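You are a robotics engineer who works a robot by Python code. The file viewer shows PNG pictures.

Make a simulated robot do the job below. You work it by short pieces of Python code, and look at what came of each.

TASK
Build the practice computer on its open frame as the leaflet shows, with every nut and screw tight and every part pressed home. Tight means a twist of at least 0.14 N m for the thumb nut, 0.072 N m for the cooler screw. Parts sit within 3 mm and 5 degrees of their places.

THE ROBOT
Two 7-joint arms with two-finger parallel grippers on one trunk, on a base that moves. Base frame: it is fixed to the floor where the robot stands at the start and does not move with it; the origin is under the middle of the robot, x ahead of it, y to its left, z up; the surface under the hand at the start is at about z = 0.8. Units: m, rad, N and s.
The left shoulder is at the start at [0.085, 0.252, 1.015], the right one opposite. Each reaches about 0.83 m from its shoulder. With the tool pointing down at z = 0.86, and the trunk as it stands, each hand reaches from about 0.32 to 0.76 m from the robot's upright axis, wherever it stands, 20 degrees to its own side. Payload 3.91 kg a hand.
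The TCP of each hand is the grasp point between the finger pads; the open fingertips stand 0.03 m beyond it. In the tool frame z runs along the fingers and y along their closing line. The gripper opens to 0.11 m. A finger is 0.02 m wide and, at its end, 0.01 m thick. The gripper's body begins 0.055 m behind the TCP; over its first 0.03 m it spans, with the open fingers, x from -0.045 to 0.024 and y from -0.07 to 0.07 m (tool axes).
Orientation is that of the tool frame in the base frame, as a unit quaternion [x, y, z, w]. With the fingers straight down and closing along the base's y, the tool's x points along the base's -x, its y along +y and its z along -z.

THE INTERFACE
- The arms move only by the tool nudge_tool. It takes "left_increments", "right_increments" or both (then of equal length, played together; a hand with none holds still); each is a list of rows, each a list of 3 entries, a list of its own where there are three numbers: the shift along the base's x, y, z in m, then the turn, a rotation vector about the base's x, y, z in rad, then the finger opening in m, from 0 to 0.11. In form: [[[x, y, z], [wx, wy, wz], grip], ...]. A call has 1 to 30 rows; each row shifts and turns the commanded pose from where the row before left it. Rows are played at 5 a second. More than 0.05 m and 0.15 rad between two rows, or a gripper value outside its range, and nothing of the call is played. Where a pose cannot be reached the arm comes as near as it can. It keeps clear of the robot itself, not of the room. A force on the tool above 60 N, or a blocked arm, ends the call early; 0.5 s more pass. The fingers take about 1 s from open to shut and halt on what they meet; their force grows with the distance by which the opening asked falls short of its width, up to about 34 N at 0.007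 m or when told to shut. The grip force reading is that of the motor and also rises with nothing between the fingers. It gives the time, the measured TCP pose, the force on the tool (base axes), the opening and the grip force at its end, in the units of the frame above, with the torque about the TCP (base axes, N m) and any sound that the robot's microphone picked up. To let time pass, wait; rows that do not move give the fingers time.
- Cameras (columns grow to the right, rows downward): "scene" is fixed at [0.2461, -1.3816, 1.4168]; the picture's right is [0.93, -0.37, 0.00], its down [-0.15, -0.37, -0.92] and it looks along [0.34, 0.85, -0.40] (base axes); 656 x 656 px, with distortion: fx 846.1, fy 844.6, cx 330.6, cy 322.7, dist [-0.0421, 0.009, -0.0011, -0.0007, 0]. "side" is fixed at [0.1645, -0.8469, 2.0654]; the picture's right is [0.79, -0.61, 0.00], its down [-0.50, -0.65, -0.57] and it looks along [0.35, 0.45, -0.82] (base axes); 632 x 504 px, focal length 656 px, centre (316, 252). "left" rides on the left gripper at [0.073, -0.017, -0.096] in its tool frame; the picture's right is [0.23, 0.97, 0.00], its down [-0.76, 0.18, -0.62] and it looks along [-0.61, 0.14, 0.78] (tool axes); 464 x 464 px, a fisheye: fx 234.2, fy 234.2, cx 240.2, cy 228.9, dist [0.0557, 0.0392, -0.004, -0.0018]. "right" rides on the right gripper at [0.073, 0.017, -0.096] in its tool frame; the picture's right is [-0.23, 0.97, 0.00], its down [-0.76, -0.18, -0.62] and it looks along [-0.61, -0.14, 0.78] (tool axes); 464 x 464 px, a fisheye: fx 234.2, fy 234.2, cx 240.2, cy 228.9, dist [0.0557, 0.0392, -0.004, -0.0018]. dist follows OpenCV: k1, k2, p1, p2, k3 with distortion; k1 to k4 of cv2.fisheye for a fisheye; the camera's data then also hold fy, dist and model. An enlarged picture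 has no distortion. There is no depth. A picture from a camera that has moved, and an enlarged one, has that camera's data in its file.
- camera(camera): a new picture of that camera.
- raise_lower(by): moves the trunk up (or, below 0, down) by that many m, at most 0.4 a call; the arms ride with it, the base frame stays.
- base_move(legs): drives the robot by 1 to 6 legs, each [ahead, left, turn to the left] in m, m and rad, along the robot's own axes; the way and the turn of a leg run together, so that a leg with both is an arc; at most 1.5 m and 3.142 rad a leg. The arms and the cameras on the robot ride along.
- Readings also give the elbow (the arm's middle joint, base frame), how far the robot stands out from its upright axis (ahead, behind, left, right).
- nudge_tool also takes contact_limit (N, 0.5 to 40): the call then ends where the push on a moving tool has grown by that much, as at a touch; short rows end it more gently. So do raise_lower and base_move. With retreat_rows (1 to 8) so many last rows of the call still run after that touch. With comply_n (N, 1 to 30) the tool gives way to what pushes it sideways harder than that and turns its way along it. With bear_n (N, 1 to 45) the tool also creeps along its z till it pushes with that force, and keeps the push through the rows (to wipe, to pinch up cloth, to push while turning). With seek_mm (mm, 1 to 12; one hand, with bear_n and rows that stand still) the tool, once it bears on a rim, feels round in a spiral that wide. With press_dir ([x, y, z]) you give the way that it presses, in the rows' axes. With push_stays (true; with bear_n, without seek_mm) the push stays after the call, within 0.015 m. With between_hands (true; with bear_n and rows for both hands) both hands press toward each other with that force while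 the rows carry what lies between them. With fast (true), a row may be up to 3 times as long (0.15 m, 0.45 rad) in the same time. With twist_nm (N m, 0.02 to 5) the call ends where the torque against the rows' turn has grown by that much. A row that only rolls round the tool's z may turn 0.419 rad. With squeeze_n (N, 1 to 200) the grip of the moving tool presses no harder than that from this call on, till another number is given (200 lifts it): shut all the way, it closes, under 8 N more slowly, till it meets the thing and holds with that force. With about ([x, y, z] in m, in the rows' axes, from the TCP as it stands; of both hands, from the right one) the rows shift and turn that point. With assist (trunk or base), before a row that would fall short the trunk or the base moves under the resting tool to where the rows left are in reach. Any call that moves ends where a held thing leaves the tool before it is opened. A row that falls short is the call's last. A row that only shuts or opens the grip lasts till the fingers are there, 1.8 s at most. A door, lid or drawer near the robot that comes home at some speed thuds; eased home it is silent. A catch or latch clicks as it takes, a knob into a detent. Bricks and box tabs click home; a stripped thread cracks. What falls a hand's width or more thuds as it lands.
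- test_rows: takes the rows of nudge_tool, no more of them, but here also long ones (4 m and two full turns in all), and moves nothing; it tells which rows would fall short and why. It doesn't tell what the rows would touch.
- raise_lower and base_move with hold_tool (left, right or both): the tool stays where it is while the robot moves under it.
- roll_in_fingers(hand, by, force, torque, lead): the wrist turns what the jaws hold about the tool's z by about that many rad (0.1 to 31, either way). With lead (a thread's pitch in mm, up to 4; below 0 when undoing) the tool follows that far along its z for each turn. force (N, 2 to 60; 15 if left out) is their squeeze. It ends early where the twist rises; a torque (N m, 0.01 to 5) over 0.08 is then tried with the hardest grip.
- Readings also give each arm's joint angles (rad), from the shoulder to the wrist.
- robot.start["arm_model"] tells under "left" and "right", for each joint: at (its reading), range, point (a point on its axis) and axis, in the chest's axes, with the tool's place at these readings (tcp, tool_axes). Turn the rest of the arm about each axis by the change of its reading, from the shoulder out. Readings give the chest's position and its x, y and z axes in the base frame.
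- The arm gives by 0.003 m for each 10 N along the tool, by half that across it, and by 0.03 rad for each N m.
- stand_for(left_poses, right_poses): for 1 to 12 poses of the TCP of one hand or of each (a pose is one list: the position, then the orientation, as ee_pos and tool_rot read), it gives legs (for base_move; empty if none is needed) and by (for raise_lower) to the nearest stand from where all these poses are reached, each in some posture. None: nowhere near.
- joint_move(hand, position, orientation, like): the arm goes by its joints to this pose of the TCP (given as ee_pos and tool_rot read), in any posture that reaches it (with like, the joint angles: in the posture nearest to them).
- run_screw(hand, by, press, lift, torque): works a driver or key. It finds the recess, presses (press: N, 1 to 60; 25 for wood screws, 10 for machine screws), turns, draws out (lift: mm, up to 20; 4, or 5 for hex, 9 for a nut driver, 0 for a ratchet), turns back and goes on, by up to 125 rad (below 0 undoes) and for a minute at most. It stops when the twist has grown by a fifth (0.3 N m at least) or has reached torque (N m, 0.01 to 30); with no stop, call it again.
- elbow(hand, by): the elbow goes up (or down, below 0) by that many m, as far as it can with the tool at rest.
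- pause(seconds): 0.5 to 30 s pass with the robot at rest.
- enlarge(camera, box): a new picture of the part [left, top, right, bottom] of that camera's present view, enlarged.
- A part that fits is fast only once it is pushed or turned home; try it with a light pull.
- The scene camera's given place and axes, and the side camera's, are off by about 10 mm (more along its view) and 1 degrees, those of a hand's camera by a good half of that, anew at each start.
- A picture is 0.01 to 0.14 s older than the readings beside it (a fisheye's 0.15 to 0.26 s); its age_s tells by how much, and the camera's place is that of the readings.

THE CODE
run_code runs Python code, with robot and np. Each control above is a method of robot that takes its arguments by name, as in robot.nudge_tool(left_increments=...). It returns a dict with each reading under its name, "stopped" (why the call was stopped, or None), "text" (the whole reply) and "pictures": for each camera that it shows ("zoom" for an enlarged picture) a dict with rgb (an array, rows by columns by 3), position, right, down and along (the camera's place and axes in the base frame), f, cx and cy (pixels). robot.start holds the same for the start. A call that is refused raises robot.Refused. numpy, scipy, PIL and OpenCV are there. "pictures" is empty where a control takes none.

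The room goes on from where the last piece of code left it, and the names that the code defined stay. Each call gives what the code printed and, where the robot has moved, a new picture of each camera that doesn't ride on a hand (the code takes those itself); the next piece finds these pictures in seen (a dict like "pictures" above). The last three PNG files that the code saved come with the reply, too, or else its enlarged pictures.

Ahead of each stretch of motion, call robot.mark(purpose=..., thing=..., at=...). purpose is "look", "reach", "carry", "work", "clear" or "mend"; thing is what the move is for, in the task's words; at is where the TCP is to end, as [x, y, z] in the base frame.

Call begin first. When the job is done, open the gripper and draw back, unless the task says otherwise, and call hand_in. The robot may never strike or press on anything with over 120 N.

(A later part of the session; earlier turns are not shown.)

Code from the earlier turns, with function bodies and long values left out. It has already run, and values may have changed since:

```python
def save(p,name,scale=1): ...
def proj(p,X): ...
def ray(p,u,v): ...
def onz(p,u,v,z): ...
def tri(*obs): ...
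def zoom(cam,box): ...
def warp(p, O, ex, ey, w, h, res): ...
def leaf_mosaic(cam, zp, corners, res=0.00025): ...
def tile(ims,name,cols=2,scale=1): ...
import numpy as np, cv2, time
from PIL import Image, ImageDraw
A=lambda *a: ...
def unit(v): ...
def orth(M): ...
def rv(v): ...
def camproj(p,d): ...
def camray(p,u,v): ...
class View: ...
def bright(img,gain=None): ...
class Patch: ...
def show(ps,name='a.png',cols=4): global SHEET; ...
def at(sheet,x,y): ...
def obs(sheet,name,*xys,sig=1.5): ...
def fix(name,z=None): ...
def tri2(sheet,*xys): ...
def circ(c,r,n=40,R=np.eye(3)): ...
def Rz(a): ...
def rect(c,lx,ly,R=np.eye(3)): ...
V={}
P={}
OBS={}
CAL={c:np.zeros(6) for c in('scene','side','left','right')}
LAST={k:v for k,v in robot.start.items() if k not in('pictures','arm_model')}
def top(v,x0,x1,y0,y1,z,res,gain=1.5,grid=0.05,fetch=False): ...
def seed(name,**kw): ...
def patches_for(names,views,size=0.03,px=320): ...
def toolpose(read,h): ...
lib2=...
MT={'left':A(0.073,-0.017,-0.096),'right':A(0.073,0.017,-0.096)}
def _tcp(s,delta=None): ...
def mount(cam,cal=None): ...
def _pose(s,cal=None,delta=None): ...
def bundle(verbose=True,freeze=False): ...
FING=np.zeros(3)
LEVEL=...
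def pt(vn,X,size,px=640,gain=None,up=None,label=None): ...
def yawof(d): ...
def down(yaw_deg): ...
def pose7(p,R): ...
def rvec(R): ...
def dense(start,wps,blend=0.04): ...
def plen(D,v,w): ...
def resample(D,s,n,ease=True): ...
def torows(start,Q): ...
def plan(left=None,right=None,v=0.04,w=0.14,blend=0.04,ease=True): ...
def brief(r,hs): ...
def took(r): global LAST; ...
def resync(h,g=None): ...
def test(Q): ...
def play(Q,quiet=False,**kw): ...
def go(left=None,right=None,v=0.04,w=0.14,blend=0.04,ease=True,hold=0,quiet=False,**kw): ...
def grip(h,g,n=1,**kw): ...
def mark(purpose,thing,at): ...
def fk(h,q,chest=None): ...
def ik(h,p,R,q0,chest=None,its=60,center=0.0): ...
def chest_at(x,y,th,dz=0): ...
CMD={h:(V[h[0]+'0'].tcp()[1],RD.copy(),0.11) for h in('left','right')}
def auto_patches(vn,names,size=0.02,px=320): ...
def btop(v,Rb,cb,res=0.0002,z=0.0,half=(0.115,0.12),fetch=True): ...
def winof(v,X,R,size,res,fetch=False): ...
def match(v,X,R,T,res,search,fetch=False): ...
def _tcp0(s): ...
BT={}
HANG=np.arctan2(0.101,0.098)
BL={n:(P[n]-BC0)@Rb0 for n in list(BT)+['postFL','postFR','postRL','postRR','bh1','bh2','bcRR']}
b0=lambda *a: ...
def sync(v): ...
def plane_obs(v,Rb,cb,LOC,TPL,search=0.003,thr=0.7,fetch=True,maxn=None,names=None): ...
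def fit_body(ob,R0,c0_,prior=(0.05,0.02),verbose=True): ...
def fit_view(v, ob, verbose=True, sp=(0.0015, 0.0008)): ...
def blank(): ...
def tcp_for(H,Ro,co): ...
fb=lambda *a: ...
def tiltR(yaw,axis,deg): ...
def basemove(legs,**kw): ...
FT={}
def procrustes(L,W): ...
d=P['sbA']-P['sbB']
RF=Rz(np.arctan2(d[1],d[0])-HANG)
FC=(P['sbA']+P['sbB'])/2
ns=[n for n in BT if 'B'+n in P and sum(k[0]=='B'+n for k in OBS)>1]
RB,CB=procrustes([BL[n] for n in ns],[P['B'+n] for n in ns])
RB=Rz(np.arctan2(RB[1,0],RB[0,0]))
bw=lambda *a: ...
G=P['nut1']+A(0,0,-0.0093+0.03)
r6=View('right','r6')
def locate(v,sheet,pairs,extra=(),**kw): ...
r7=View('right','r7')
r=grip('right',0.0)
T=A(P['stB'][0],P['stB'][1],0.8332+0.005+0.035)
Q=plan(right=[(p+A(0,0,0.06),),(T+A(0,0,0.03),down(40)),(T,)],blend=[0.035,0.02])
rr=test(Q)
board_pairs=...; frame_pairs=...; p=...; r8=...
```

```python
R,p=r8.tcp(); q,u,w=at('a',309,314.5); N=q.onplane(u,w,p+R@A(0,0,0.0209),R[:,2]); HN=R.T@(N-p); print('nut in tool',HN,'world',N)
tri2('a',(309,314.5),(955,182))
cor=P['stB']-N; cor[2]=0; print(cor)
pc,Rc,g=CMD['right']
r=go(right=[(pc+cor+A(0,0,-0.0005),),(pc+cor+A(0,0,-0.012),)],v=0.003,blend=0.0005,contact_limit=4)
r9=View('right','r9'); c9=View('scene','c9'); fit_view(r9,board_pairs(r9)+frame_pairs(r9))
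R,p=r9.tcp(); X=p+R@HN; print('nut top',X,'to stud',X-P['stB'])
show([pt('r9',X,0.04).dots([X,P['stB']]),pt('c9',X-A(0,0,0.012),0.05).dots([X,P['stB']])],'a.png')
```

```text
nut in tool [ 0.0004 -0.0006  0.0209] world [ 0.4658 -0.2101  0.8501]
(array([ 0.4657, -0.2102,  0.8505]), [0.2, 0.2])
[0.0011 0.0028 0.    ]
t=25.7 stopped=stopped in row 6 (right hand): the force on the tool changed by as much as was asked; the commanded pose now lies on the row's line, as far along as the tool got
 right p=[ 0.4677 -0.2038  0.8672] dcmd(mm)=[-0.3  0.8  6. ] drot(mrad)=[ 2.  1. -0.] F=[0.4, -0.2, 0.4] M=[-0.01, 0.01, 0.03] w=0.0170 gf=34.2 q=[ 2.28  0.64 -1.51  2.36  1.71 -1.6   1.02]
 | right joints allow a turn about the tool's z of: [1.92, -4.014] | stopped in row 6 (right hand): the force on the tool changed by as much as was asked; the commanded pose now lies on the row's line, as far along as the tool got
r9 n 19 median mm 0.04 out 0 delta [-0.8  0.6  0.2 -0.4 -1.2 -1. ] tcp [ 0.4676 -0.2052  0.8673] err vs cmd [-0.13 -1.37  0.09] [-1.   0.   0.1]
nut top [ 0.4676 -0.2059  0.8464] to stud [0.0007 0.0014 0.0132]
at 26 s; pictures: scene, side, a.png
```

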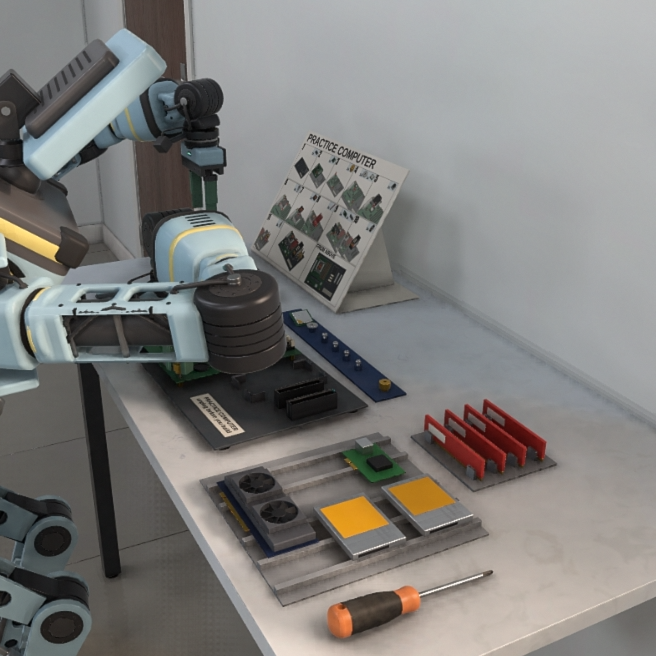

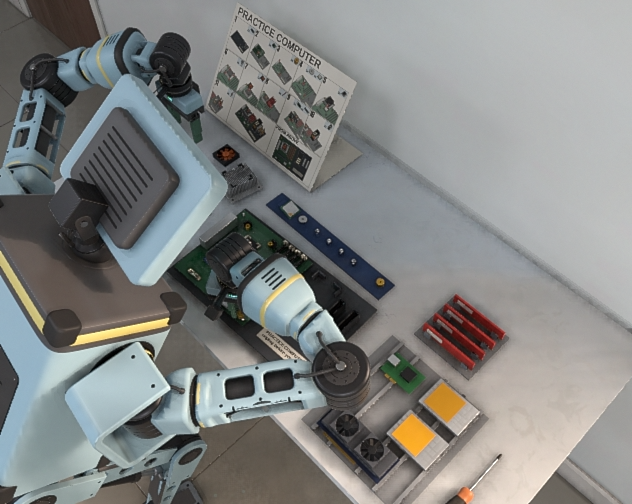

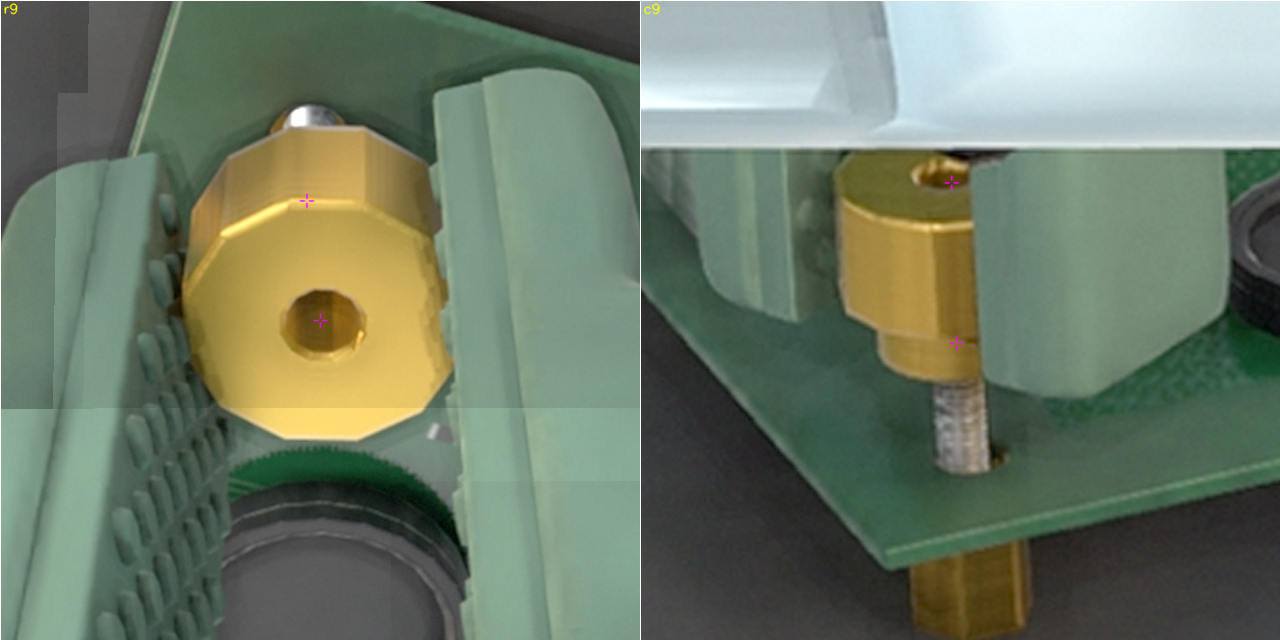

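```python
import re
def play(Q,quiet=False,**kw):
    n=len(next(iter(Q.values()))); k=int(np.ceil(n/30)); per=int(np.ceil(n/k))
    for i in range(0,n,per):
        args={h+'_increments':torows(CMD[h],Q[h][i:i+per]) for h in Q}
        r=robot.nudge_tool(**args,**kw); took(r)
        for h in Q:
            seq=[CMD[h]]+Q[h][i:i+per]; CMD[h]=seq[-1]
            if r['stopped']:
                m=re.search(r'row (\d+)',r['stopped']); j=min(int(m.group(1)),len(seq)-1) if m else len(seq)-1
                pm=(A(r[h+'_ee_pos'])+fk(h,r[h+'_joint angles'])[0])/2; best=(1e9,None)
                for a,b in zip(seq[:j],seq[1:j+1]):
                    d=b[0]-a[0]; t=np.clip((pm-a[0])@d/max(d@d,1e-12),0,1); X=a[0]+t*d; e=np.linalg.norm(X-pm)
                    if e<=best[0]: best=(e,(X,rv(rvec(b[1]@a[1].T)*t)@a[1],b[2]))
                CMD[h]=best[1]
            elif 'bear_n' in kw:
                pm=(A(r[h+'_ee_pos'])+fk(h,r[h+'_joint angles'])[0])/2; p,R,g=CMD[h]; ax=unit(kw['press_dir']) if 'press_dir' in kw else R[:,2]
                CMD[h]=(pm if 'seek_mm' in kw else p+ax*((pm-p)@ax),R,g)
        if not quiet or r['stopped']: brief(r,list(Q))
        if r['stopped']: break
    return r
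CMD['right']=(A(pc[0]+cor[0],pc[1]+cor[1],0.8675),Rc,0.0)
pc,Rc,g=CMD['right']
r=go(right=[(pc+A(-0.0006,-0.0014,0),),(pc+A(-0.0006,-0.0014,-0.008),)],v=0.002,blend=0.0005,contact_limit=5)
r9=View('right','r10'); c9=View('scene','c10'); fit_view(r9,board_pairs(r9)+frame_pairs(r9))
R,p=r9.tcp(); X=p+R@HN; print('nut top',X,'to stud',X-P['stB'])
show([pt('r10',X,0.04).dots([X,P['stB']]),pt('c10',X-A(0,0,0.012),0.05).dots([X,P['stB']])],'a.png')
```

```text
t=27.5 stopped=stopped in row 6 (right hand): the force on the tool changed by as much as was asked; the commanded pose now lies on the row's line, as far along as the tool got
 right p=[ 0.4667 -0.2052  0.8613] dcmd(mm)=[-0.7  0.8 -0.3] drot(mrad)=[ 1. -2. -2.] F=[4.0, 2.3, 0.2] M=[-0.03, -0.04, 0.01] w=0.0170 gf=33.7 q=[ 2.27  0.65 -1.52  2.37  1.69 -1.59  1.02]
 | right joints allow a turn about the tool's z of: [1.92, -4.014] | stopped in row 6 (right hand): the force on the tool changed by as much as was asked; the commanded pose now lies on the row's line, as far along as the tool got
r10 n 17 median mm 0.04 out 0 delta [-1.   0.1  1.2 -0.2 -1.3 -1.1] tcp [ 0.467  -0.2065  0.8611] err vs cmd [-0.42 -0.57 -0.46] [ 0.1 -2.3 -0.9]
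nut top [ 0.4671 -0.2073  0.8402] to stud [0.0002 0.0001 0.007 ]
at 28 s; pictures: scene, side, a.png
```

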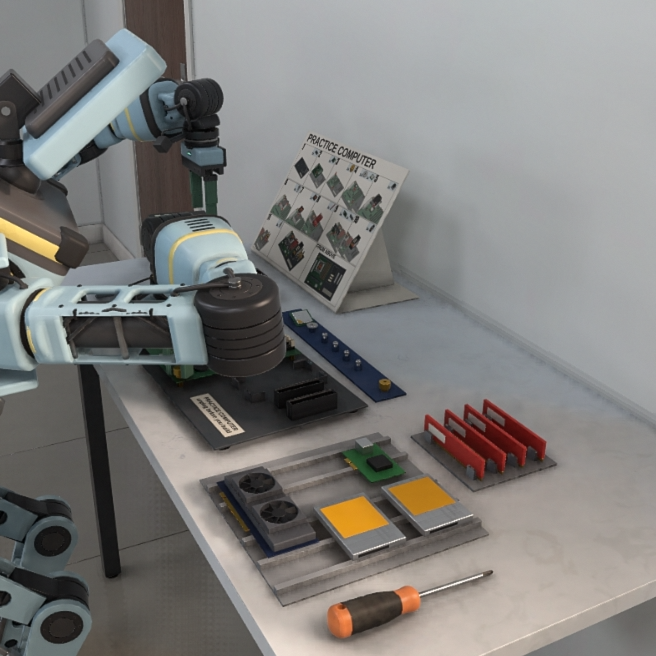

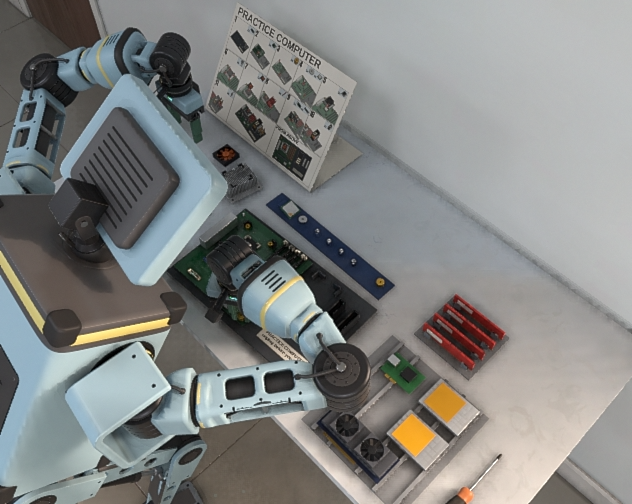

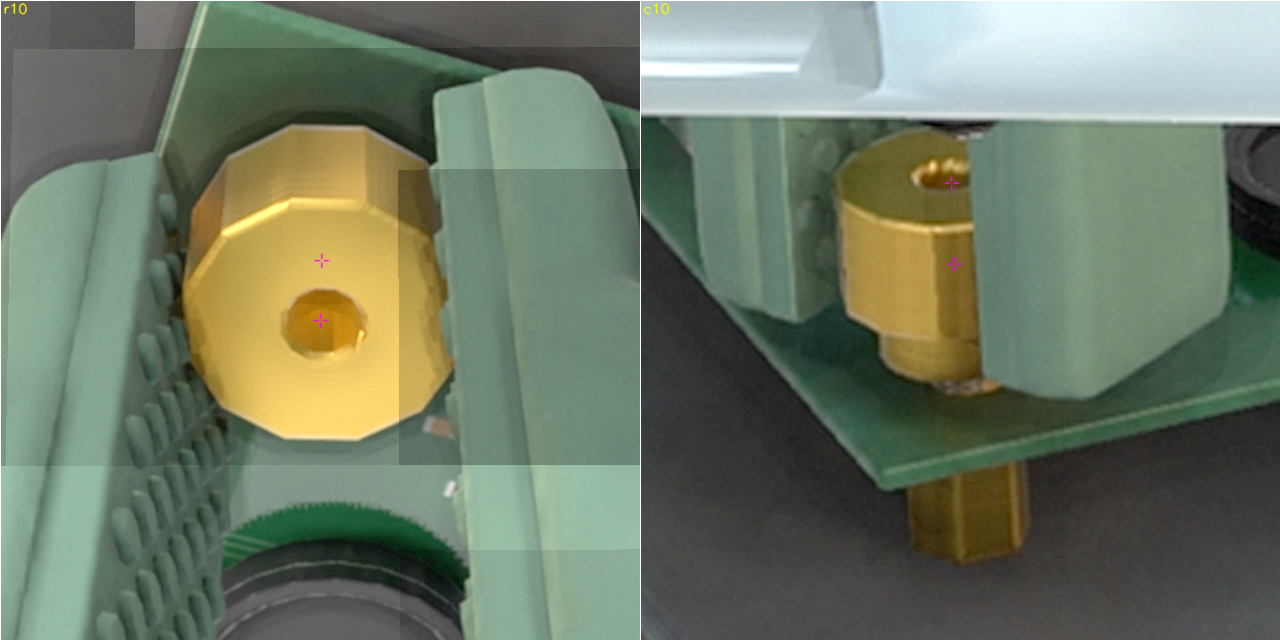

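```python
mark('work','thumb nut',CMD['right'][0]-A(0,0,0.003))
pc,Rc,g=CMD['right']
r=play({'right':[(pc+A(0.0005,0.0003,0),Rc,0.0)]*2},bear_n=3)
def special(fn,h,**kw):
    r=getattr(robot,fn)(hand=h,**kw); took(r); R,p=toolpose(r,h); p2,R2=fk(h,r[h+'_joint angles'])[:2]
    brief(r,[h]); CMD[h]=((p+p2)/2,orth(R+R2),r[h+'_width']); return r
r=special('roll_in_fingers','right',by=31,lead=0.7,torque=0.2)
r9=View('right','r11'); c9=View('scene','c11'); fit_view(r9,board_pairs(r9)+frame_pairs(r9))
X=A(P['stB'][0],P['stB'][1],0.8375)
show([pt('r11',X,0.04).dots([X]),pt('c11',X-A(0,0,0.008),0.05).dots([X])],'a.png')
```

```text
t=28.3 stopped=None
 right p=[ 0.4667 -0.2052  0.8613] dcmd(mm)=[-1.2  0.5 -0.3] drot(mrad)=[ 1. -2. -2.] F=[3.8, 0.5, 4.9] M=[0.0, -0.04, 0.03] w=0.0170 gf=34.4 q=[ 2.27  0.65 -1.52  2.37  1.69 -1.59  1.03]
 | right joints allow a turn about the tool's z of: [1.92, -4.014]
t=92.2 stopped=None
 right p=[ 0.4651 -0.2067  0.859 ] dcmd(mm)=[-2.8 -1.  -2.6] drot(mrad)=[   -8.    -3. -1574.] F=[-0.1, 0.2, 0.6] M=[0.0, -0.01, 0.02] w=0.0281 gf=0.1 q=[ 1.82  0.54 -1.08  2.37  1.56 -2.    2.62]
 | left_mean force: [-0.02, -0.08, -0.01] | right_mean force: [-0.17, 0.13, -0.03] | fingers rolled: 20.42 | strokes: 8
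r11 n 26 median mm 0.03 out 0 delta [ 0.8  0.3  0.7  1.   0.3 -0.5] tcp [ 0.4666 -0.206   0.8592] err vs cmd [ 1.29  0.41 -0.3 ] [ 0.5  0.  -0.3]
at 92 s; pictures: scene, side, a.png
```

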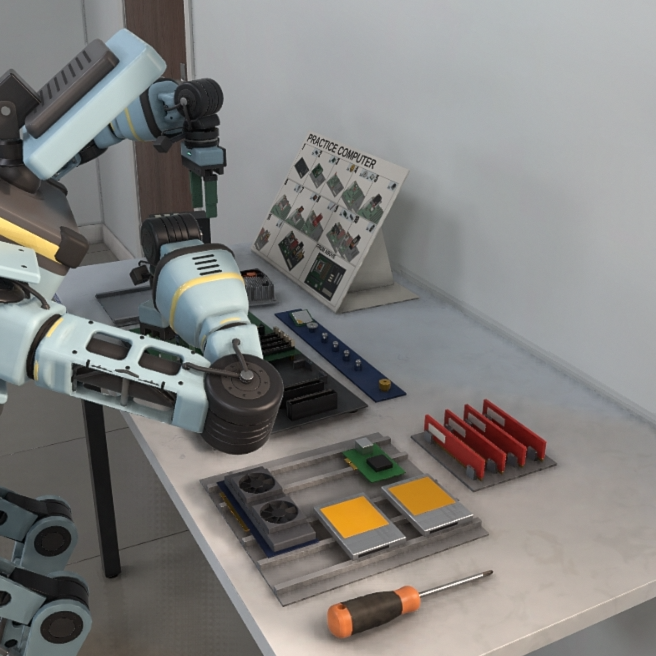

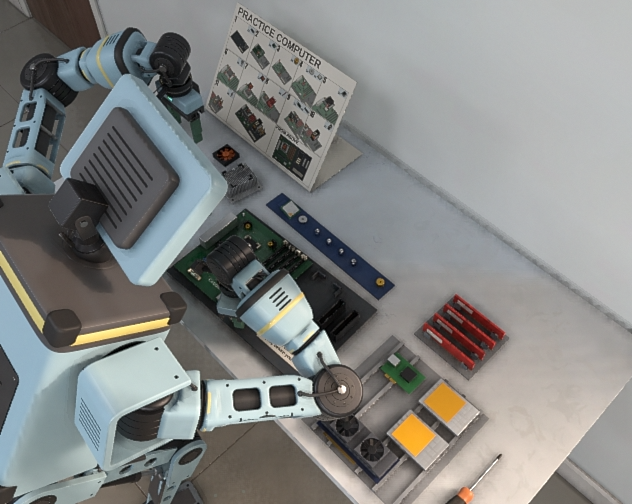

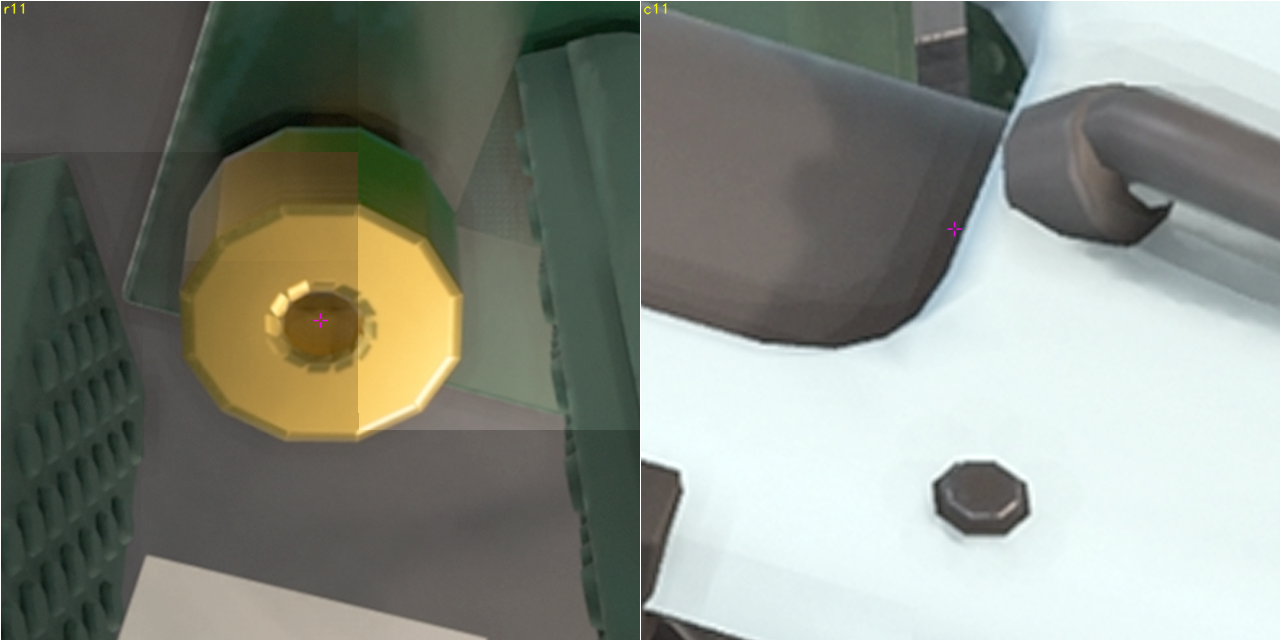

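```python
print(LAST['right_elbow']); print(r['text'])
r=special('roll_in_fingers','right',by=15,lead=0.7,torque=0.2); print(r['text'])
r9=View('right','r12'); fit_view(r9,board_pairs(r9)+frame_pairs(r9))
X=A(P['stB'][0],P['stB'][1],0.8375)
show([pt('r12',X,0.04).dots([X])],'a.png')
```

```text
[0.4854, -0.4851, 0.9225]
t: 92.2
left_ee_pos: [0.6145, 0.2159, 0.9901]
left_tool_rot: [-0.054, 0.999, -0.004, 0.001]
left_wrist_force: [-0.5, -0.3, -0.3]
left_mean force: [-0.02, -0.08, -0.01]
left_moment: [0.02, -0.03, 0.02]
left_width: 0.0696
left_finger_force: 0.0
left_joint angles: [2.468, 0.962, -1.45, 1.792, -1.319, 1.871, -2.154]
left_elbow: [0.4061, 0.4235, 1.0807]
right_ee_pos: [0.4651, -0.2067, 0.859]
right_tool_rot: [0.424, 0.906, -0.004, 0.0]
right_wrist_force: [-0.1, 0.2, 0.6]
right_mean force: [-0.17, 0.13, -0.03]
right_moment: [0.0, -0.01, 0.02]
right_width: 0.0281
right_finger_force: 0.1
right_joint angles: [1.815, 0.541, -1.077, 2.367, 1.56, -2.005, 2.623]
right_elbow: [0.4854, -0.4851, 0.9225]
trunk travel left (down, up): [-0.276, 0.239]
robot x, y, heading: [0.1161, -0.0835, -0.004]
stands out: [0.55, 0.319, 0.579, 0.474]
chest position: [0.1842, -0.0848, 1.0276]
chest axes: [[0.8204, 0.0, -0.5718], [0.0001, 1.0, 0.0], [0.5718, 0.0, 0.8204]]
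fingers rolled: 20.42
strokes: 8
t=133.9 stopped=the twist at the wrist rose to the torque asked for
 right p=[ 0.4651 -0.2068  0.8589] dcmd(mm)=[-0.2 -0.4 -0.6] drot(mrad)=[   3.   16. 2193.] F=[0.1, 0.9, -0.6] M=[-0.02, -0.01, 0.0] w=0.0275 gf=0.0 q=[ 1.8   0.53 -1.07  2.37  1.56 -2.02  0.43]
 | left_mean force: [0.01, -0.12, -0.08] | right_mean force: [0.29, -0.1, -0.18] | fingers rolled: 7.505 | strokes: 5 | stopped: the twist at the wrist rose to the torque asked for
t: 133.9
left_ee_pos: [0.6145, 0.2159, 0.9902]
left_tool_rot: [-0.054, 0.999, -0.004, 0.001]
left_wrist_force: [0.0, 0.1, -0.8]
left_mean force: [0.01, -0.12, -0.08]
left_moment: [0.03, -0.01, 0.01]
left_width: 0.0696
left_finger_force: 0.0
left_joint angles: [2.468, 0.962, -1.45, 1.792, -1.319, 1.871, -2.154]
left_elbow: [0.4061, 0.4235, 1.0807]
right_ee_pos: [0.4651, -0.2068, 0.8589]
right_tool_rot: [-0.612, 0.791, -0.003, -0.003]
right_wrist_force: [0.1, 0.9, -0.6]
right_mean force: [0.29, -0.1, -0.18]
right_moment: [-0.02, -0.01, 0.0]
right_width: 0.0275
right_finger_force: 0.0
right_joint angles: [1.803, 0.534, -1.066, 2.367, 1.555, -2.021, 0.431]
right_elbow: [0.4858, -0.4836, 0.9165]
trunk travel left (down, up): [-0.276, 0.239]
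robot x, y, heading: [0.1161, -0.0835, -0.004]
stands out: [0.55, 0.319, 0.579, 0.472]
chest position: [0.1842, -0.0848, 1.0276]
chest axes: [[0.8204, 0.0, -0.5718], [0.0001, 1.0, 0.0], [0.5718, 0.0, 0.8204]]
fingers rolled: 7.505
strokes: 5
stopped: the twist at the wrist rose to the torque asked for
r12 n 13 median mm 0.03 out 0 delta [-1.5 -0.1 -0.2  1.3 -1.6 -0.9] tcp [ 0.4664 -0.2077  0.8592] err vs cmd [ 1.06 -1.08 -0.22] [-1.  -0.1 -0.3]
at 134 s; pictures: scene, side, a.png
```

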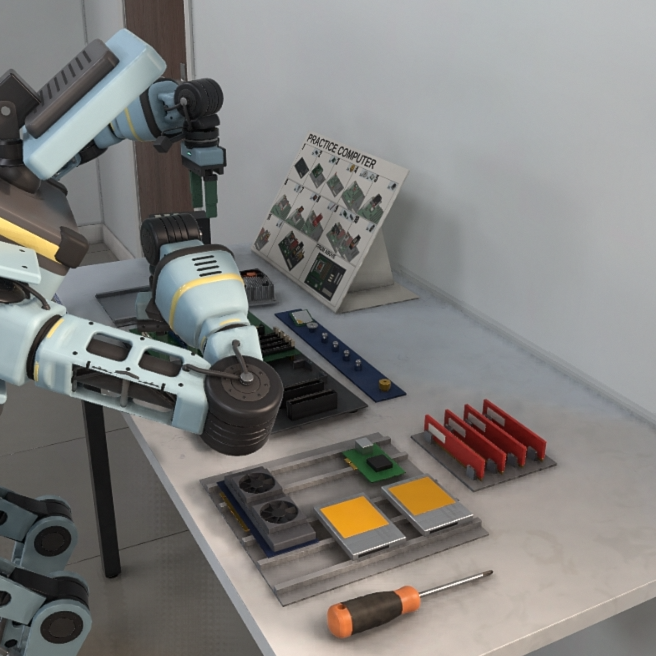

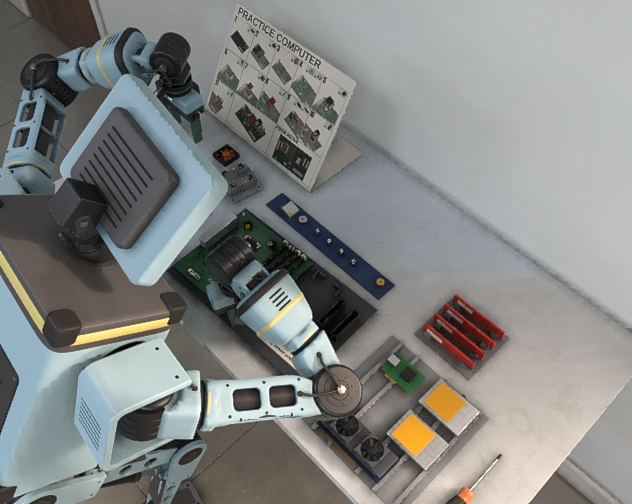

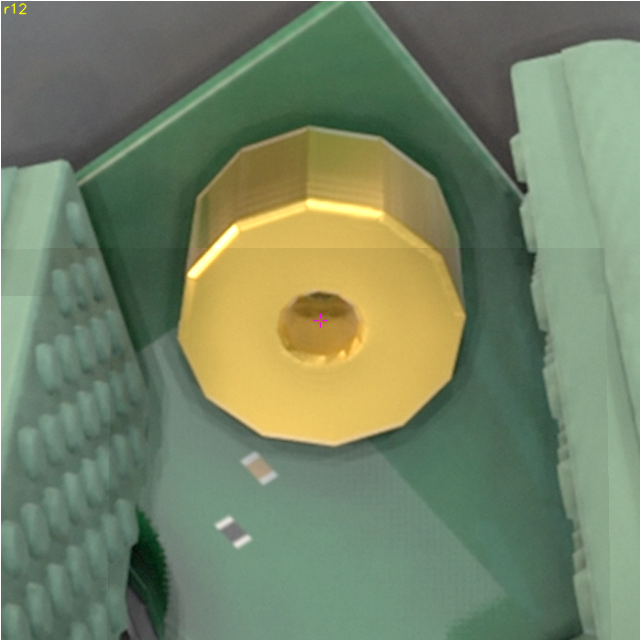

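```python
def register(v,search=0.004):
    k=0
    for _,l,d,n in plane_obs(v,RB,CB,BL,BT,search):
        if int(n[1:])%2==0:
            OBS[('B'+n,v.name)]=(d,0.0005 if v.cam in MT else 0.0001); k+=1
            if 'B'+n not in P: P['B'+n]=CB+RB@l; LEVEL[-1][0].append('B'+n)
    for _,l,d,n in plane_obs(v,RF,FC,{n:(P[n]-FC)@RF for n in FT},FT,search,0.8):
        OBS[(n,v.name)]=(d,0.0005 if v.cam in MT else 0.0001); k+=1
    return k
for vn in('r8','r9','r10','r11','r12'): print(vn,register(V[vn]))
def refresh():
    global RF,FC,RB,CB
    d=P['sbA']-P['sbB']; RF=Rz(np.arctan2(d[1],d[0])-HANG); FC=(P['sbA']+P['sbB'])/2
    ns=[n for n in BT if 'B'+n in P and sum(k[0]=='B'+n for k in OBS)>1]
    RB,CB=procrustes([BL[n] for n in ns],[P['B'+n] for n in ns]); print(CB,FC,rvec(RB@RF.T)); RB=Rz(np.arctan2(RB[1,0],RB[0,0]))
bundle(); refresh()
for vn in('r10','r11','r12'): print(vn,V[vn].tcp()[1],V[vn].T0[1])
print(P['stB'],P['stA'],P['nut2']); blank()
```

```text
r8 14
r9 14
r10 13
r11 16
r12 10
c0 n 72 rms mm 0.11 [('cpu2', np.float64(0.42))] 
l0 n 90 rms mm 0.13 [('lab1', np.float64(0.47)), ('fanFL', np.float64(0.5)), ('chFL', np.float64(0.55))] [ 0.1  0.   0.9  0.6 -0.4 -0.5]
r0 n 61 rms mm 0.14 [('postFR', np.float64(0.66))] [ 0.7 -0.7 -1.2  0.7 -0.1 -0.2]
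d0 n 79 rms mm 0.14 [('postRR', np.float64(0.41)), ('fanRR', np.float64(0.46)), ('chFL', np.float64(0.43)), ('cpu2', np.float64(0.42))] 
l1 n 64 rms mm 0.04 [] [-0.4 -0.2 -0.9  0.6 -0.2  1.4]
r5 n 36 rms mm 0.07 [] [ 0.4 -0.5  0.3 -1.3  0.6  0.5]
c5 n 7 rms mm 0.05 [] 
d5 n 20 rms mm 0.03 [] 
l5 n 11 rms mm 0.17 [] [ 0.2  0.2 -0.  -1.1  1.3  0.2]
c2 n 2 rms mm 0.35 [('psuM4', np.float64(0.45))] 
r8 n 14 rms mm 0.02 [] [-1.  -0.1  0.8 -0.3 -0.3 -0.4]
r9 n 14 rms mm 0.01 [] [ 0.   0.3 -0.3 -0.5 -0.1 -0.3]
r10 n 13 rms mm 0.02 [] [-0.1  0.1  0.7 -0.3 -0.3 -0.4]
r11 n 16 rms mm 0.02 [] [-0.2 -0.   0.   0.4 -0.   0.2]
r12 n 10 rms mm 0.02 [] [-0.4 -0.1 -0.5  0.7 -0.1 -0.1]
scene [ -6.2  -1.  -15.4  -0.7 -17.2   7.1] +- [0.4 0.9 0.6 1.3 0.9 1.5]
side [1.9 4.  5.2 2.1 1.2 5.9] +- [0.6 0.8 0.9 1.2 1.  1.6]
left [ 4.4 -5.2  3.1 -3.2  0.3  3.3] +- [1.  1.1 1.  0.4 0.2 0.8]
right [-8.5  2.1  2.5 -1.3  0.7 -1.4] +- [0.8 1.  0.9 0.4 0.2 0.8]
fing [-0.191   0.6342 -0.0015] cost 85.89385439379717 pt sd [0.48 0.39 0.84]
[ 0.547  -0.0914  0.8256] [ 0.5463 -0.0914  0.8233] [-0.0001  0.0003  0.0009]
r10 [ 0.4669 -0.2055  0.8618] [ 0.4672 -0.2052  0.8622]
r11 [ 0.466  -0.2063  0.8599] [ 0.4656 -0.2063  0.8597]
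r12 [ 0.4658 -0.2062  0.86  ] [ 0.4651 -0.2061  0.8601]
[ 0.4658 -0.2067  0.8356] [0.6269 0.0239 0.8356] [ 0.7649 -0.3138  0.8184]
at 134 s; pictures: z.png
```

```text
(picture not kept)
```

```python
exec(lib2[lib2.index('def bundle'):].replace("A([0.0012]*3+[0.0004]*3)","A([0.0010]*3+[0.0005]*3)").replace("A(0.0005,0.0004,0.0005)","A(0.0005,0.0012,0.0005)"))
bundle(False); refresh(); print(CAL,FING)
for vn in('r10','r11','r12'): print(vn,V[vn].tcp()[1],V[vn].T0[1])
print(P['stB'],P['stA'],P['nut2'])
CMD['right']=(r9.T0[1],r9.T0[0],0.0275)
p,R,g=CMD['right']
G=P['nut2']+A(0,0,0.0207)
mark('reach','thumb nut',G)
Q=plan(right=[(p+A(0,0,0.07),),(G+A(-0.01,0,0.08),down(6),0.03),(G+A(0,0,0.022),)],blend=[0.04,0.03]); rr=test(Q)
if 'every row' in rr['text']:
    Q['right']+=[Q['right'][-1]]*1; play(Q); print(LAST['right_elbow'])
    v=View('right','r13'); print(v.tcp()[1]-CMD['right'][0])
    show(auto_patches('r13',['nut2','s3','s4'],0.03),'a.png')
```

```text
[ 0.5467 -0.0914  0.8261] [ 0.546  -0.0914  0.8238] [-0.      0.0003  0.0008]
{'scene': array([-0.0062, -0.0011, -0.0154, -0.0008, -0.0177,  0.0068]), 'side': array([0.0018, 0.0039, 0.0052, 0.002 , 0.0009, 0.0053]), 'left': array([ 0.0044, -0.0052,  0.003 , -0.0029,  0.0002,  0.0028]), 'right': array([-0.0085,  0.0022,  0.0024, -0.001 ,  0.0007, -0.0019])} [-0.0002  0.0009  0.    ]
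r10 [ 0.4669 -0.2054  0.8619] [ 0.4672 -0.2052  0.8622]
r11 [ 0.4659 -0.2066  0.86  ] [ 0.4656 -0.2063  0.8597]
r12 [ 0.4657 -0.206   0.86  ] [ 0.4651 -0.2061  0.8601]
[ 0.4656 -0.2068  0.8361] [0.6266 0.0239 0.8361] [ 0.7646 -0.3139  0.8189]
test 13 rows: every row is in reach
t=136.9 stopped=None
 right p=[ 0.7667 -0.3167  0.8602] dcmd(mm)=[ 2.1 -2.8 -1.4] drot(mrad)=[-2.  2. -5.] F=[0.0, -0.2, -0.1] M=[-0.01, 0.01, -0.05] w=0.0299 gf=0.0 q=[ 2.18  0.52 -1.46  1.17  1.53 -1.67  0.55]
 | right joints allow a turn about the tool's z of: [2.443, -3.491]
[0.5028, -0.4754, 1.0177]
[ 0.0018 -0.0025 -0.0009]
at 137 s; pictures: scene, side, a.png
```

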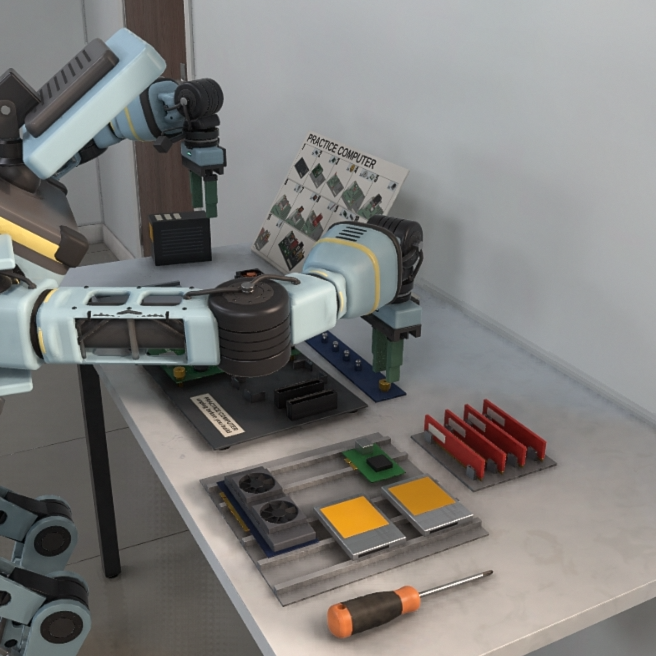

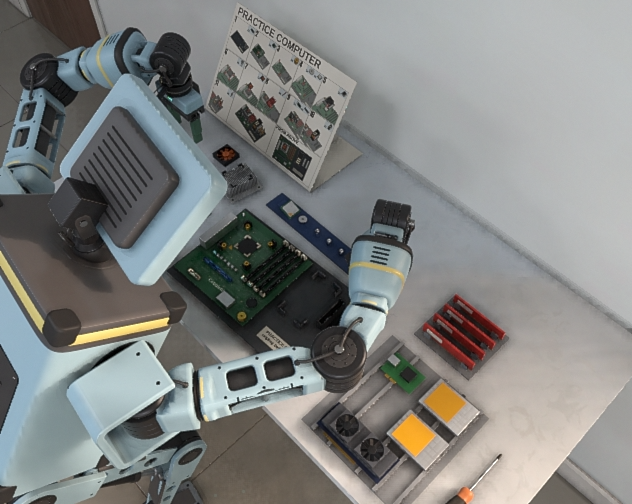

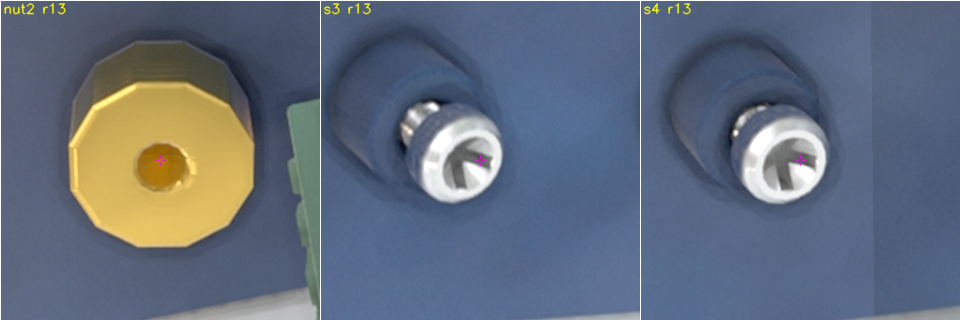

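```python
R,p=locate(V['r13'],'a',[('nut2',(162,164))]); e=p-CMD['right'][0]
r=go(right=[(G-0.5*A(e[0],e[1],0),)],v=0.008,hold=1)
v=View('right','r14'); print(v.tcp()[1]-CMD['right'][0],v.tcp()[1]-G)
r=grip('right',0.0)
assert 0.014<r['right_width']<0.02
p,R,g=CMD['right']
T=A(P['stA'][0],P['stA'][1],P['stA'][2]+0.0145+0.0207+0.005)
mark('carry','thumb nut',T-A(0,0,0.012))
Q=plan(right=[(p+A(0,0,0.07),),(T+A(0,0,0.035),down(40)),(T+A(0,0,0.012),)],blend=[0.035,0.02]); rr=test(Q)
if 'every row' in rr['text']:
    Q['right']+=[(T+A(0,0,dz),down(40),0.0) for dz in(0.007,0.003,0.001,0,0)]; play(Q)
    v=View('right','r15'); c=View('scene','c15'); d=View('side','d15')
    fit_view(v,board_pairs(v))
    R,p=v.tcp(); X=p+R@A(0,0,0.0207)
    show([pt('r15',X,0.04).dots([X,P['stA']]),pt('c15',X-A(0,0,0.012),0.05).dots([X,P['stA']]),pt('d15',X-A(0,0,0.012),0.05).dots([X,P['stA']])],'a.png')
```

```text
r13 n 1 median mm 0.01 out 0 delta [-0.   0.   0.  -0.3 -0.1 -0.2] tcp [ 0.7661 -0.3165  0.8605] err vs cmd [ 1.45 -2.68 -1.1 ] [-0.8  1.9 -3.7]
t=138.0 stopped=None
 right p=[ 0.7646 -0.3126  0.8399] dcmd(mm)=[ 0.7 -0.1  0.3] drot(mrad)=[ 4.  4. -1.] F=[-0.1, 0.1, -0.1] M=[-0.01, 0.01, 0.01] w=0.0299 gf=0.0 q=[ 2.15  0.52 -1.49  1.18  1.52 -1.63  0.56]
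 | right joints allow a turn about the tool's z of: [2.443, -3.491]
[ 0.0013 -0.0007  0.0003] [0.0006 0.0007 0.0003]
t=138.6 stopped=None
 right p=[ 0.7646 -0.3125  0.8397] dcmd(mm)=[0.7 0.  0.1] drot(mrad)=[ 4.  4. -1.] F=[0.8, -0.5, -0.6] M=[-0.02, 0.0, -0.02] w=0.0171 gf=34.1 q=[ 2.15  0.52 -1.49  1.18  1.52 -1.63  0.56]
 | left_mean force: [0.38, 0.01, 0.06] | right_mean force: [-0.2, 0.34, -0.3] | right joints allow a turn about the tool's z of: [2.443, -3.491]
test 13 rows: every row is in reach
t=142.3 stopped=None
 right p=[0.6273 0.0238 0.8757] dcmd(mm)=[ 0.7 -0.1 -0.6] drot(mrad)=[ 0.  0. -4.] F=[0.4, -0.3, -0.9] M=[0.02, 0.04, 0.02] w=0.0171 gf=33.4 q=[ 2.23 -0.12 -1.48  1.21  1.59 -1.67  0.64]
 | right joints allow a turn about the tool's z of: [2.269, -3.491]
r15 n 20 median mm 0.03 out 0 delta [-0.4 -0.3 -0.1 -0.1  0.4  1.1] tcp [0.6274 0.0237 0.8773] err vs cmd [ 0.81 -0.19  1.02] [-1.1 -0.8 -4.1]
at 142 s; pictures: scene, side, a.png
```

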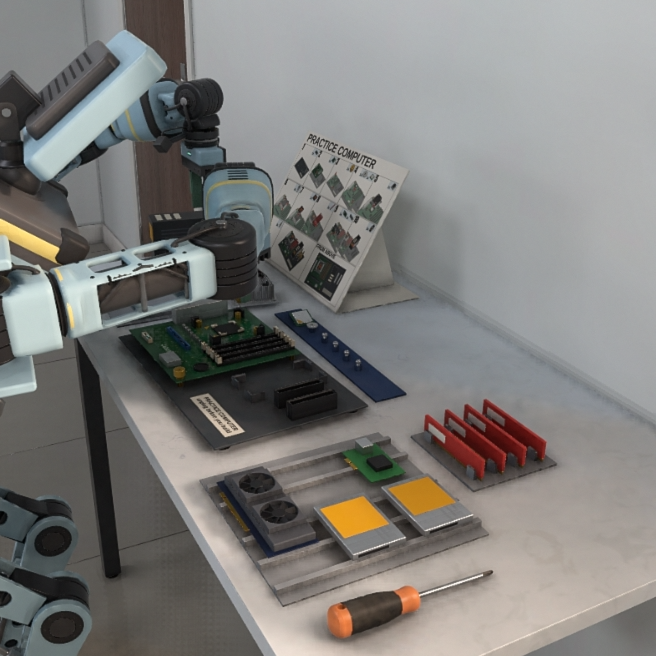

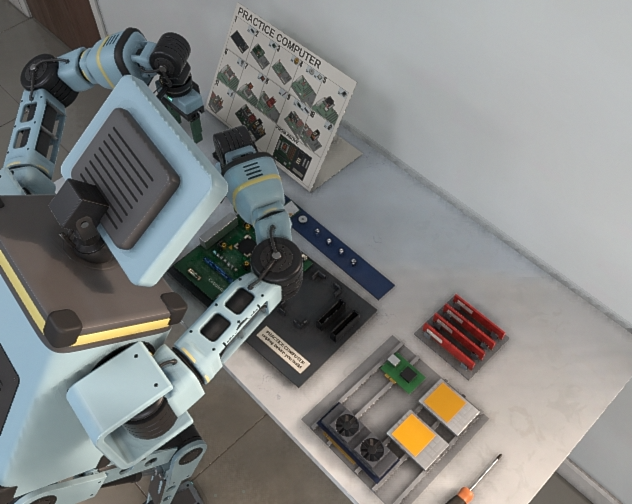

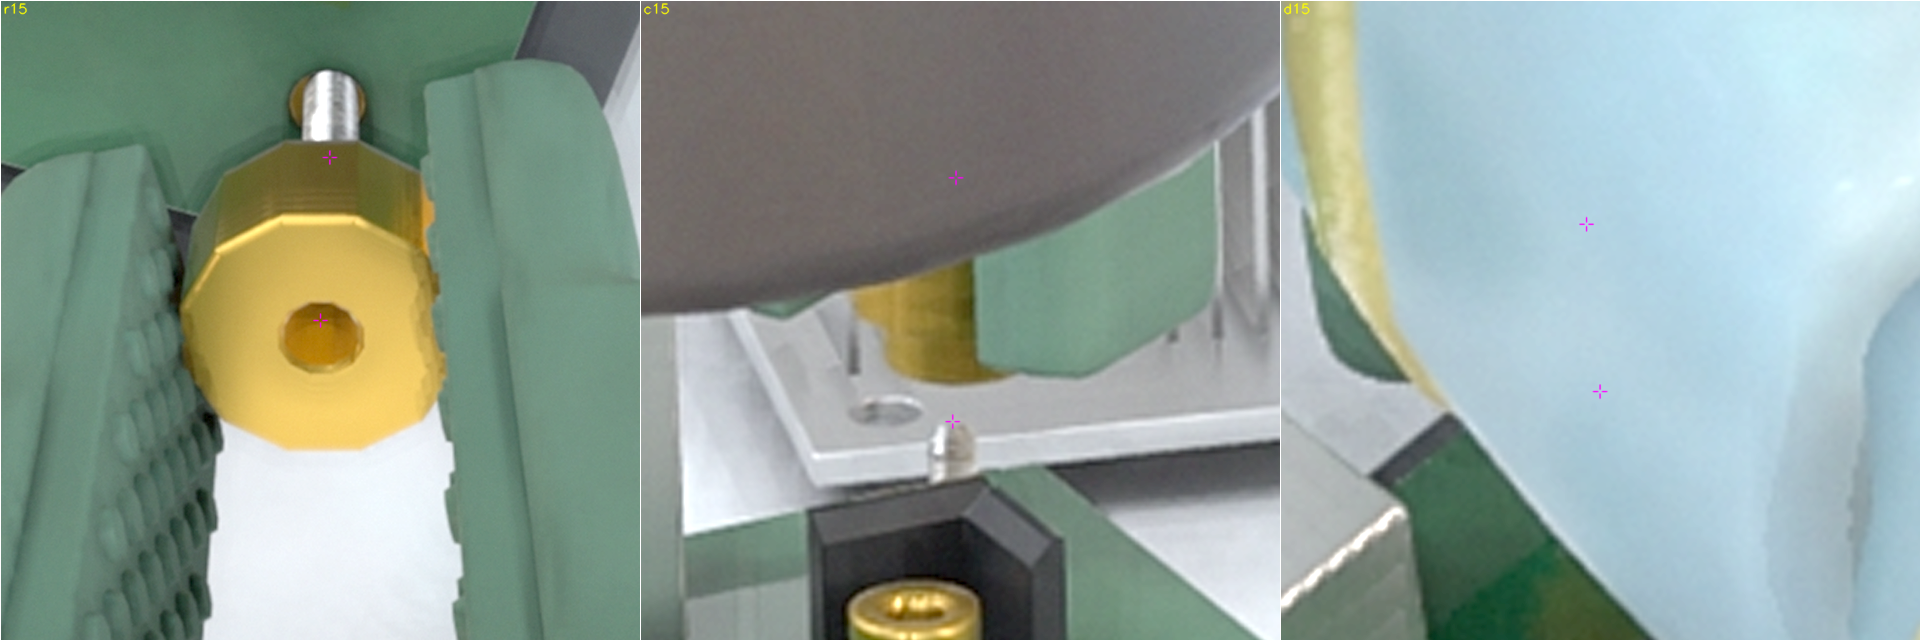

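```python
v=V['r15']; R,p=v.tcp(); q,u,w=at('a',319,332); N=q.onplane(u,w,p+R@A(0,0,0.0207),R[:,2]); HN=R.T@(N-p); print('nut in tool',HN,'to stud',N-P['stA'])
im=bright(v.ortho(p+R@A(0.01,-0.04,-0.03),R[:,1],R[:,2],0.08,0.07,0.0001)).copy()
for z in range(-30,41,10):
    cv2.line(im,(0,(z+30)*10),(800,(z+30)*10),(255,0,255),1); cv2.putText(im,str(z),(0,(z+30)*10-2),0,0.5,(255,255,0))
for y in range(-40,41,10): cv2.line(im,((y+40)*10,0),((y+40)*10,700),(255,0,255),1)
Image.fromarray(im).save('b.png')
```

```text
nut in tool [-0.0008 -0.0003  0.0207] to stud [0.0016 0.0001 0.0205]
at 142 s; pictures: b.png
```

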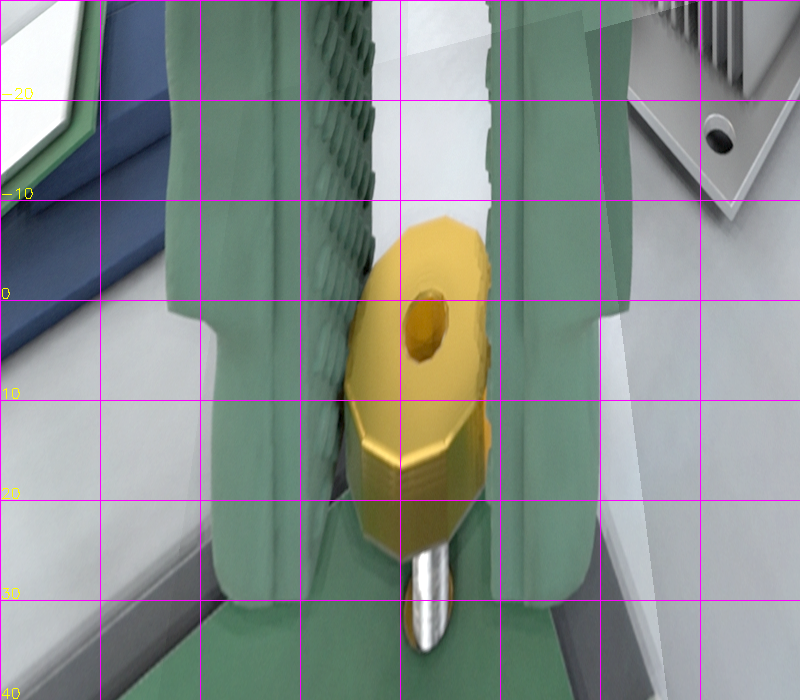

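```python
pc,Rc,g=CMD['right']; cor=P['stA']-N; cor[2]=0
r=go(right=[(pc+cor+A(0,0,-0.003),),(pc+cor+A(0,0,-0.016),)],v=0.003,blend=0.0005,contact_limit=5)
v=View('right','r16'); fit_view(v,board_pairs(v))
R,p=v.tcp(); X=p+R@HN; print('nut top',X,'to stud',X-P['stA'])
show([pt('r16',X,0.04).dots([X,P['stA']])],'a.png')
```

```text
t=144.5 stopped=stopped in row 8 (right hand): the force on the tool changed by as much as was asked; the commanded pose now lies on the row's line, as far along as the tool got
 right p=[0.6272 0.0236 0.8638] dcmd(mm)=[ 2.2 -0.2  0.6] drot(mrad)=[ 1. -2. -4.] F=[0.1, -0.2, 0.5] M=[0.06, -0.02, -0.01] w=0.0171 gf=33.7 q=[ 2.21 -0.12 -1.48  1.23  1.57 -1.66  0.65]
 | right joints allow a turn about the tool's z of: [2.269, -3.491] | stopped in row 8 (right hand): the force on the tool changed by as much as was asked; the commanded pose now lies on the row's line, as far along as the tool got
r16 n 19 median mm 0.05 out 0 delta [-0.5 -0.3 -0.4 -0.7 -0.5  0.4] tcp [0.626  0.0235 0.864 ] err vs cmd [ 1.   -0.24  0.76] [-0.7 -2.6 -4.1]
nut top [0.6269 0.0239 0.8433] to stud [ 0.0002 -0.      0.0072]
at 145 s; pictures: scene, side, a.png
```

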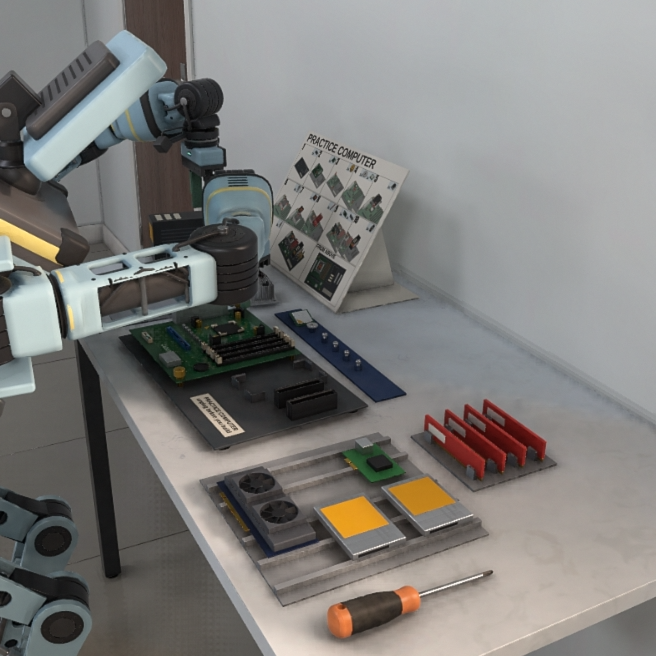

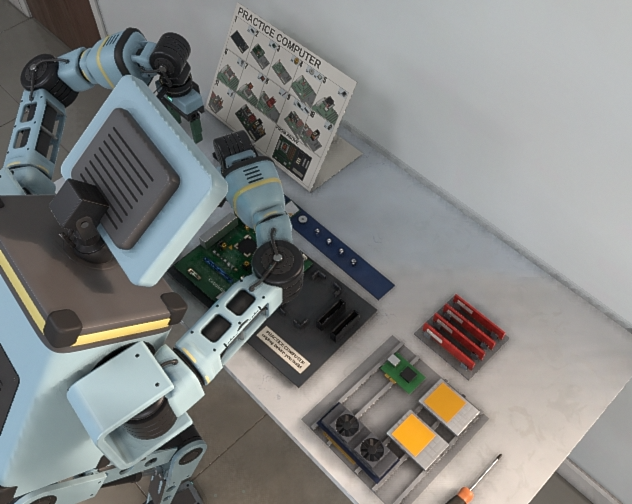

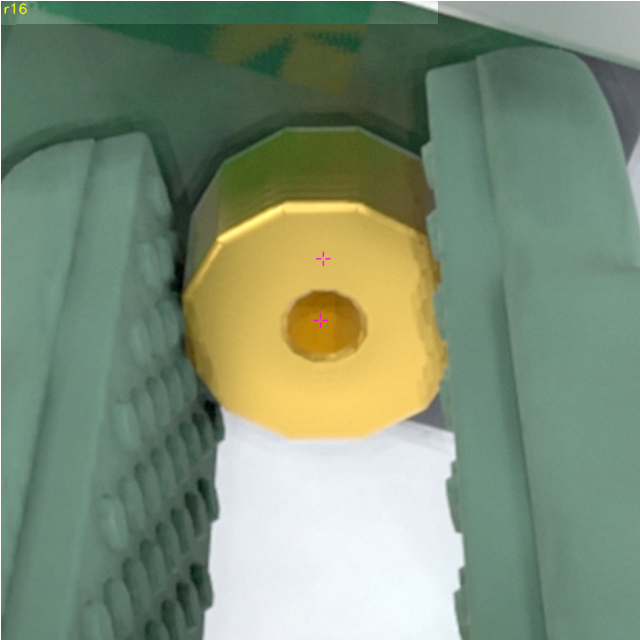

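```python
mark('work','thumb nut',CMD['right'][0]-A(0,0,0.003))
pc,Rc,g=CMD['right']
r=play({'right':[(pc+A(-0.0002,0,0),Rc,0.0)]*2},bear_n=3)
r=special('roll_in_fingers','right',by=31,lead=0.7,torque=0.2); print(LAST['right_elbow'])
v=View('right','r17'); fit_view(v,board_pairs(v))
X=A(P['stA'][0],P['stA'][1],0.8408)
show([pt('r17',X,0.04).dots([X])],'a.png')
```

```text
t=145.1 stopped=None
 right p=[0.6271 0.0236 0.8637] dcmd(mm)=[ 2.3 -0.2  0.5] drot(mrad)=[-1. -3. -4.] F=[2.8, -0.2, 3.8] M=[-0.02, -0.07, 0.03] w=0.0171 gf=33.3 q=[ 2.21 -0.12 -1.48  1.23  1.57 -1.66  0.65]
 | right joints allow a turn about the tool's z of: [2.269, -3.665]
t=209.7 stopped=None
 right p=[0.6279 0.0238 0.8594] dcmd(mm)=[ 3.1  0.  -3.8] drot(mrad)=[    1.    10. -1918.] F=[-0.1, 0.2, 0.1] M=[-0.01, 0.0, 0.01] w=0.0281 gf=0.0 q=[ 1.88 -0.23 -1.01  1.22  1.03 -2.01  2.46]
 | left_mean force: [0.14, 0.11, 0.05] | right_mean force: [-0.16, 0.05, 0.01] | fingers rolled: 20.769 | strokes: 9
[0.5089, -0.2322, 0.9333]
r17 n 17 median mm 0.02 out 0 delta [-0.6  1.3  0.9 -0.5 -0.2  0.5] tcp [0.627  0.0242 0.861 ] err vs cmd [-0.83  0.17  1.23] [-0.7  1.6  0.9]
at 210 s; pictures: scene, side, a.png
```

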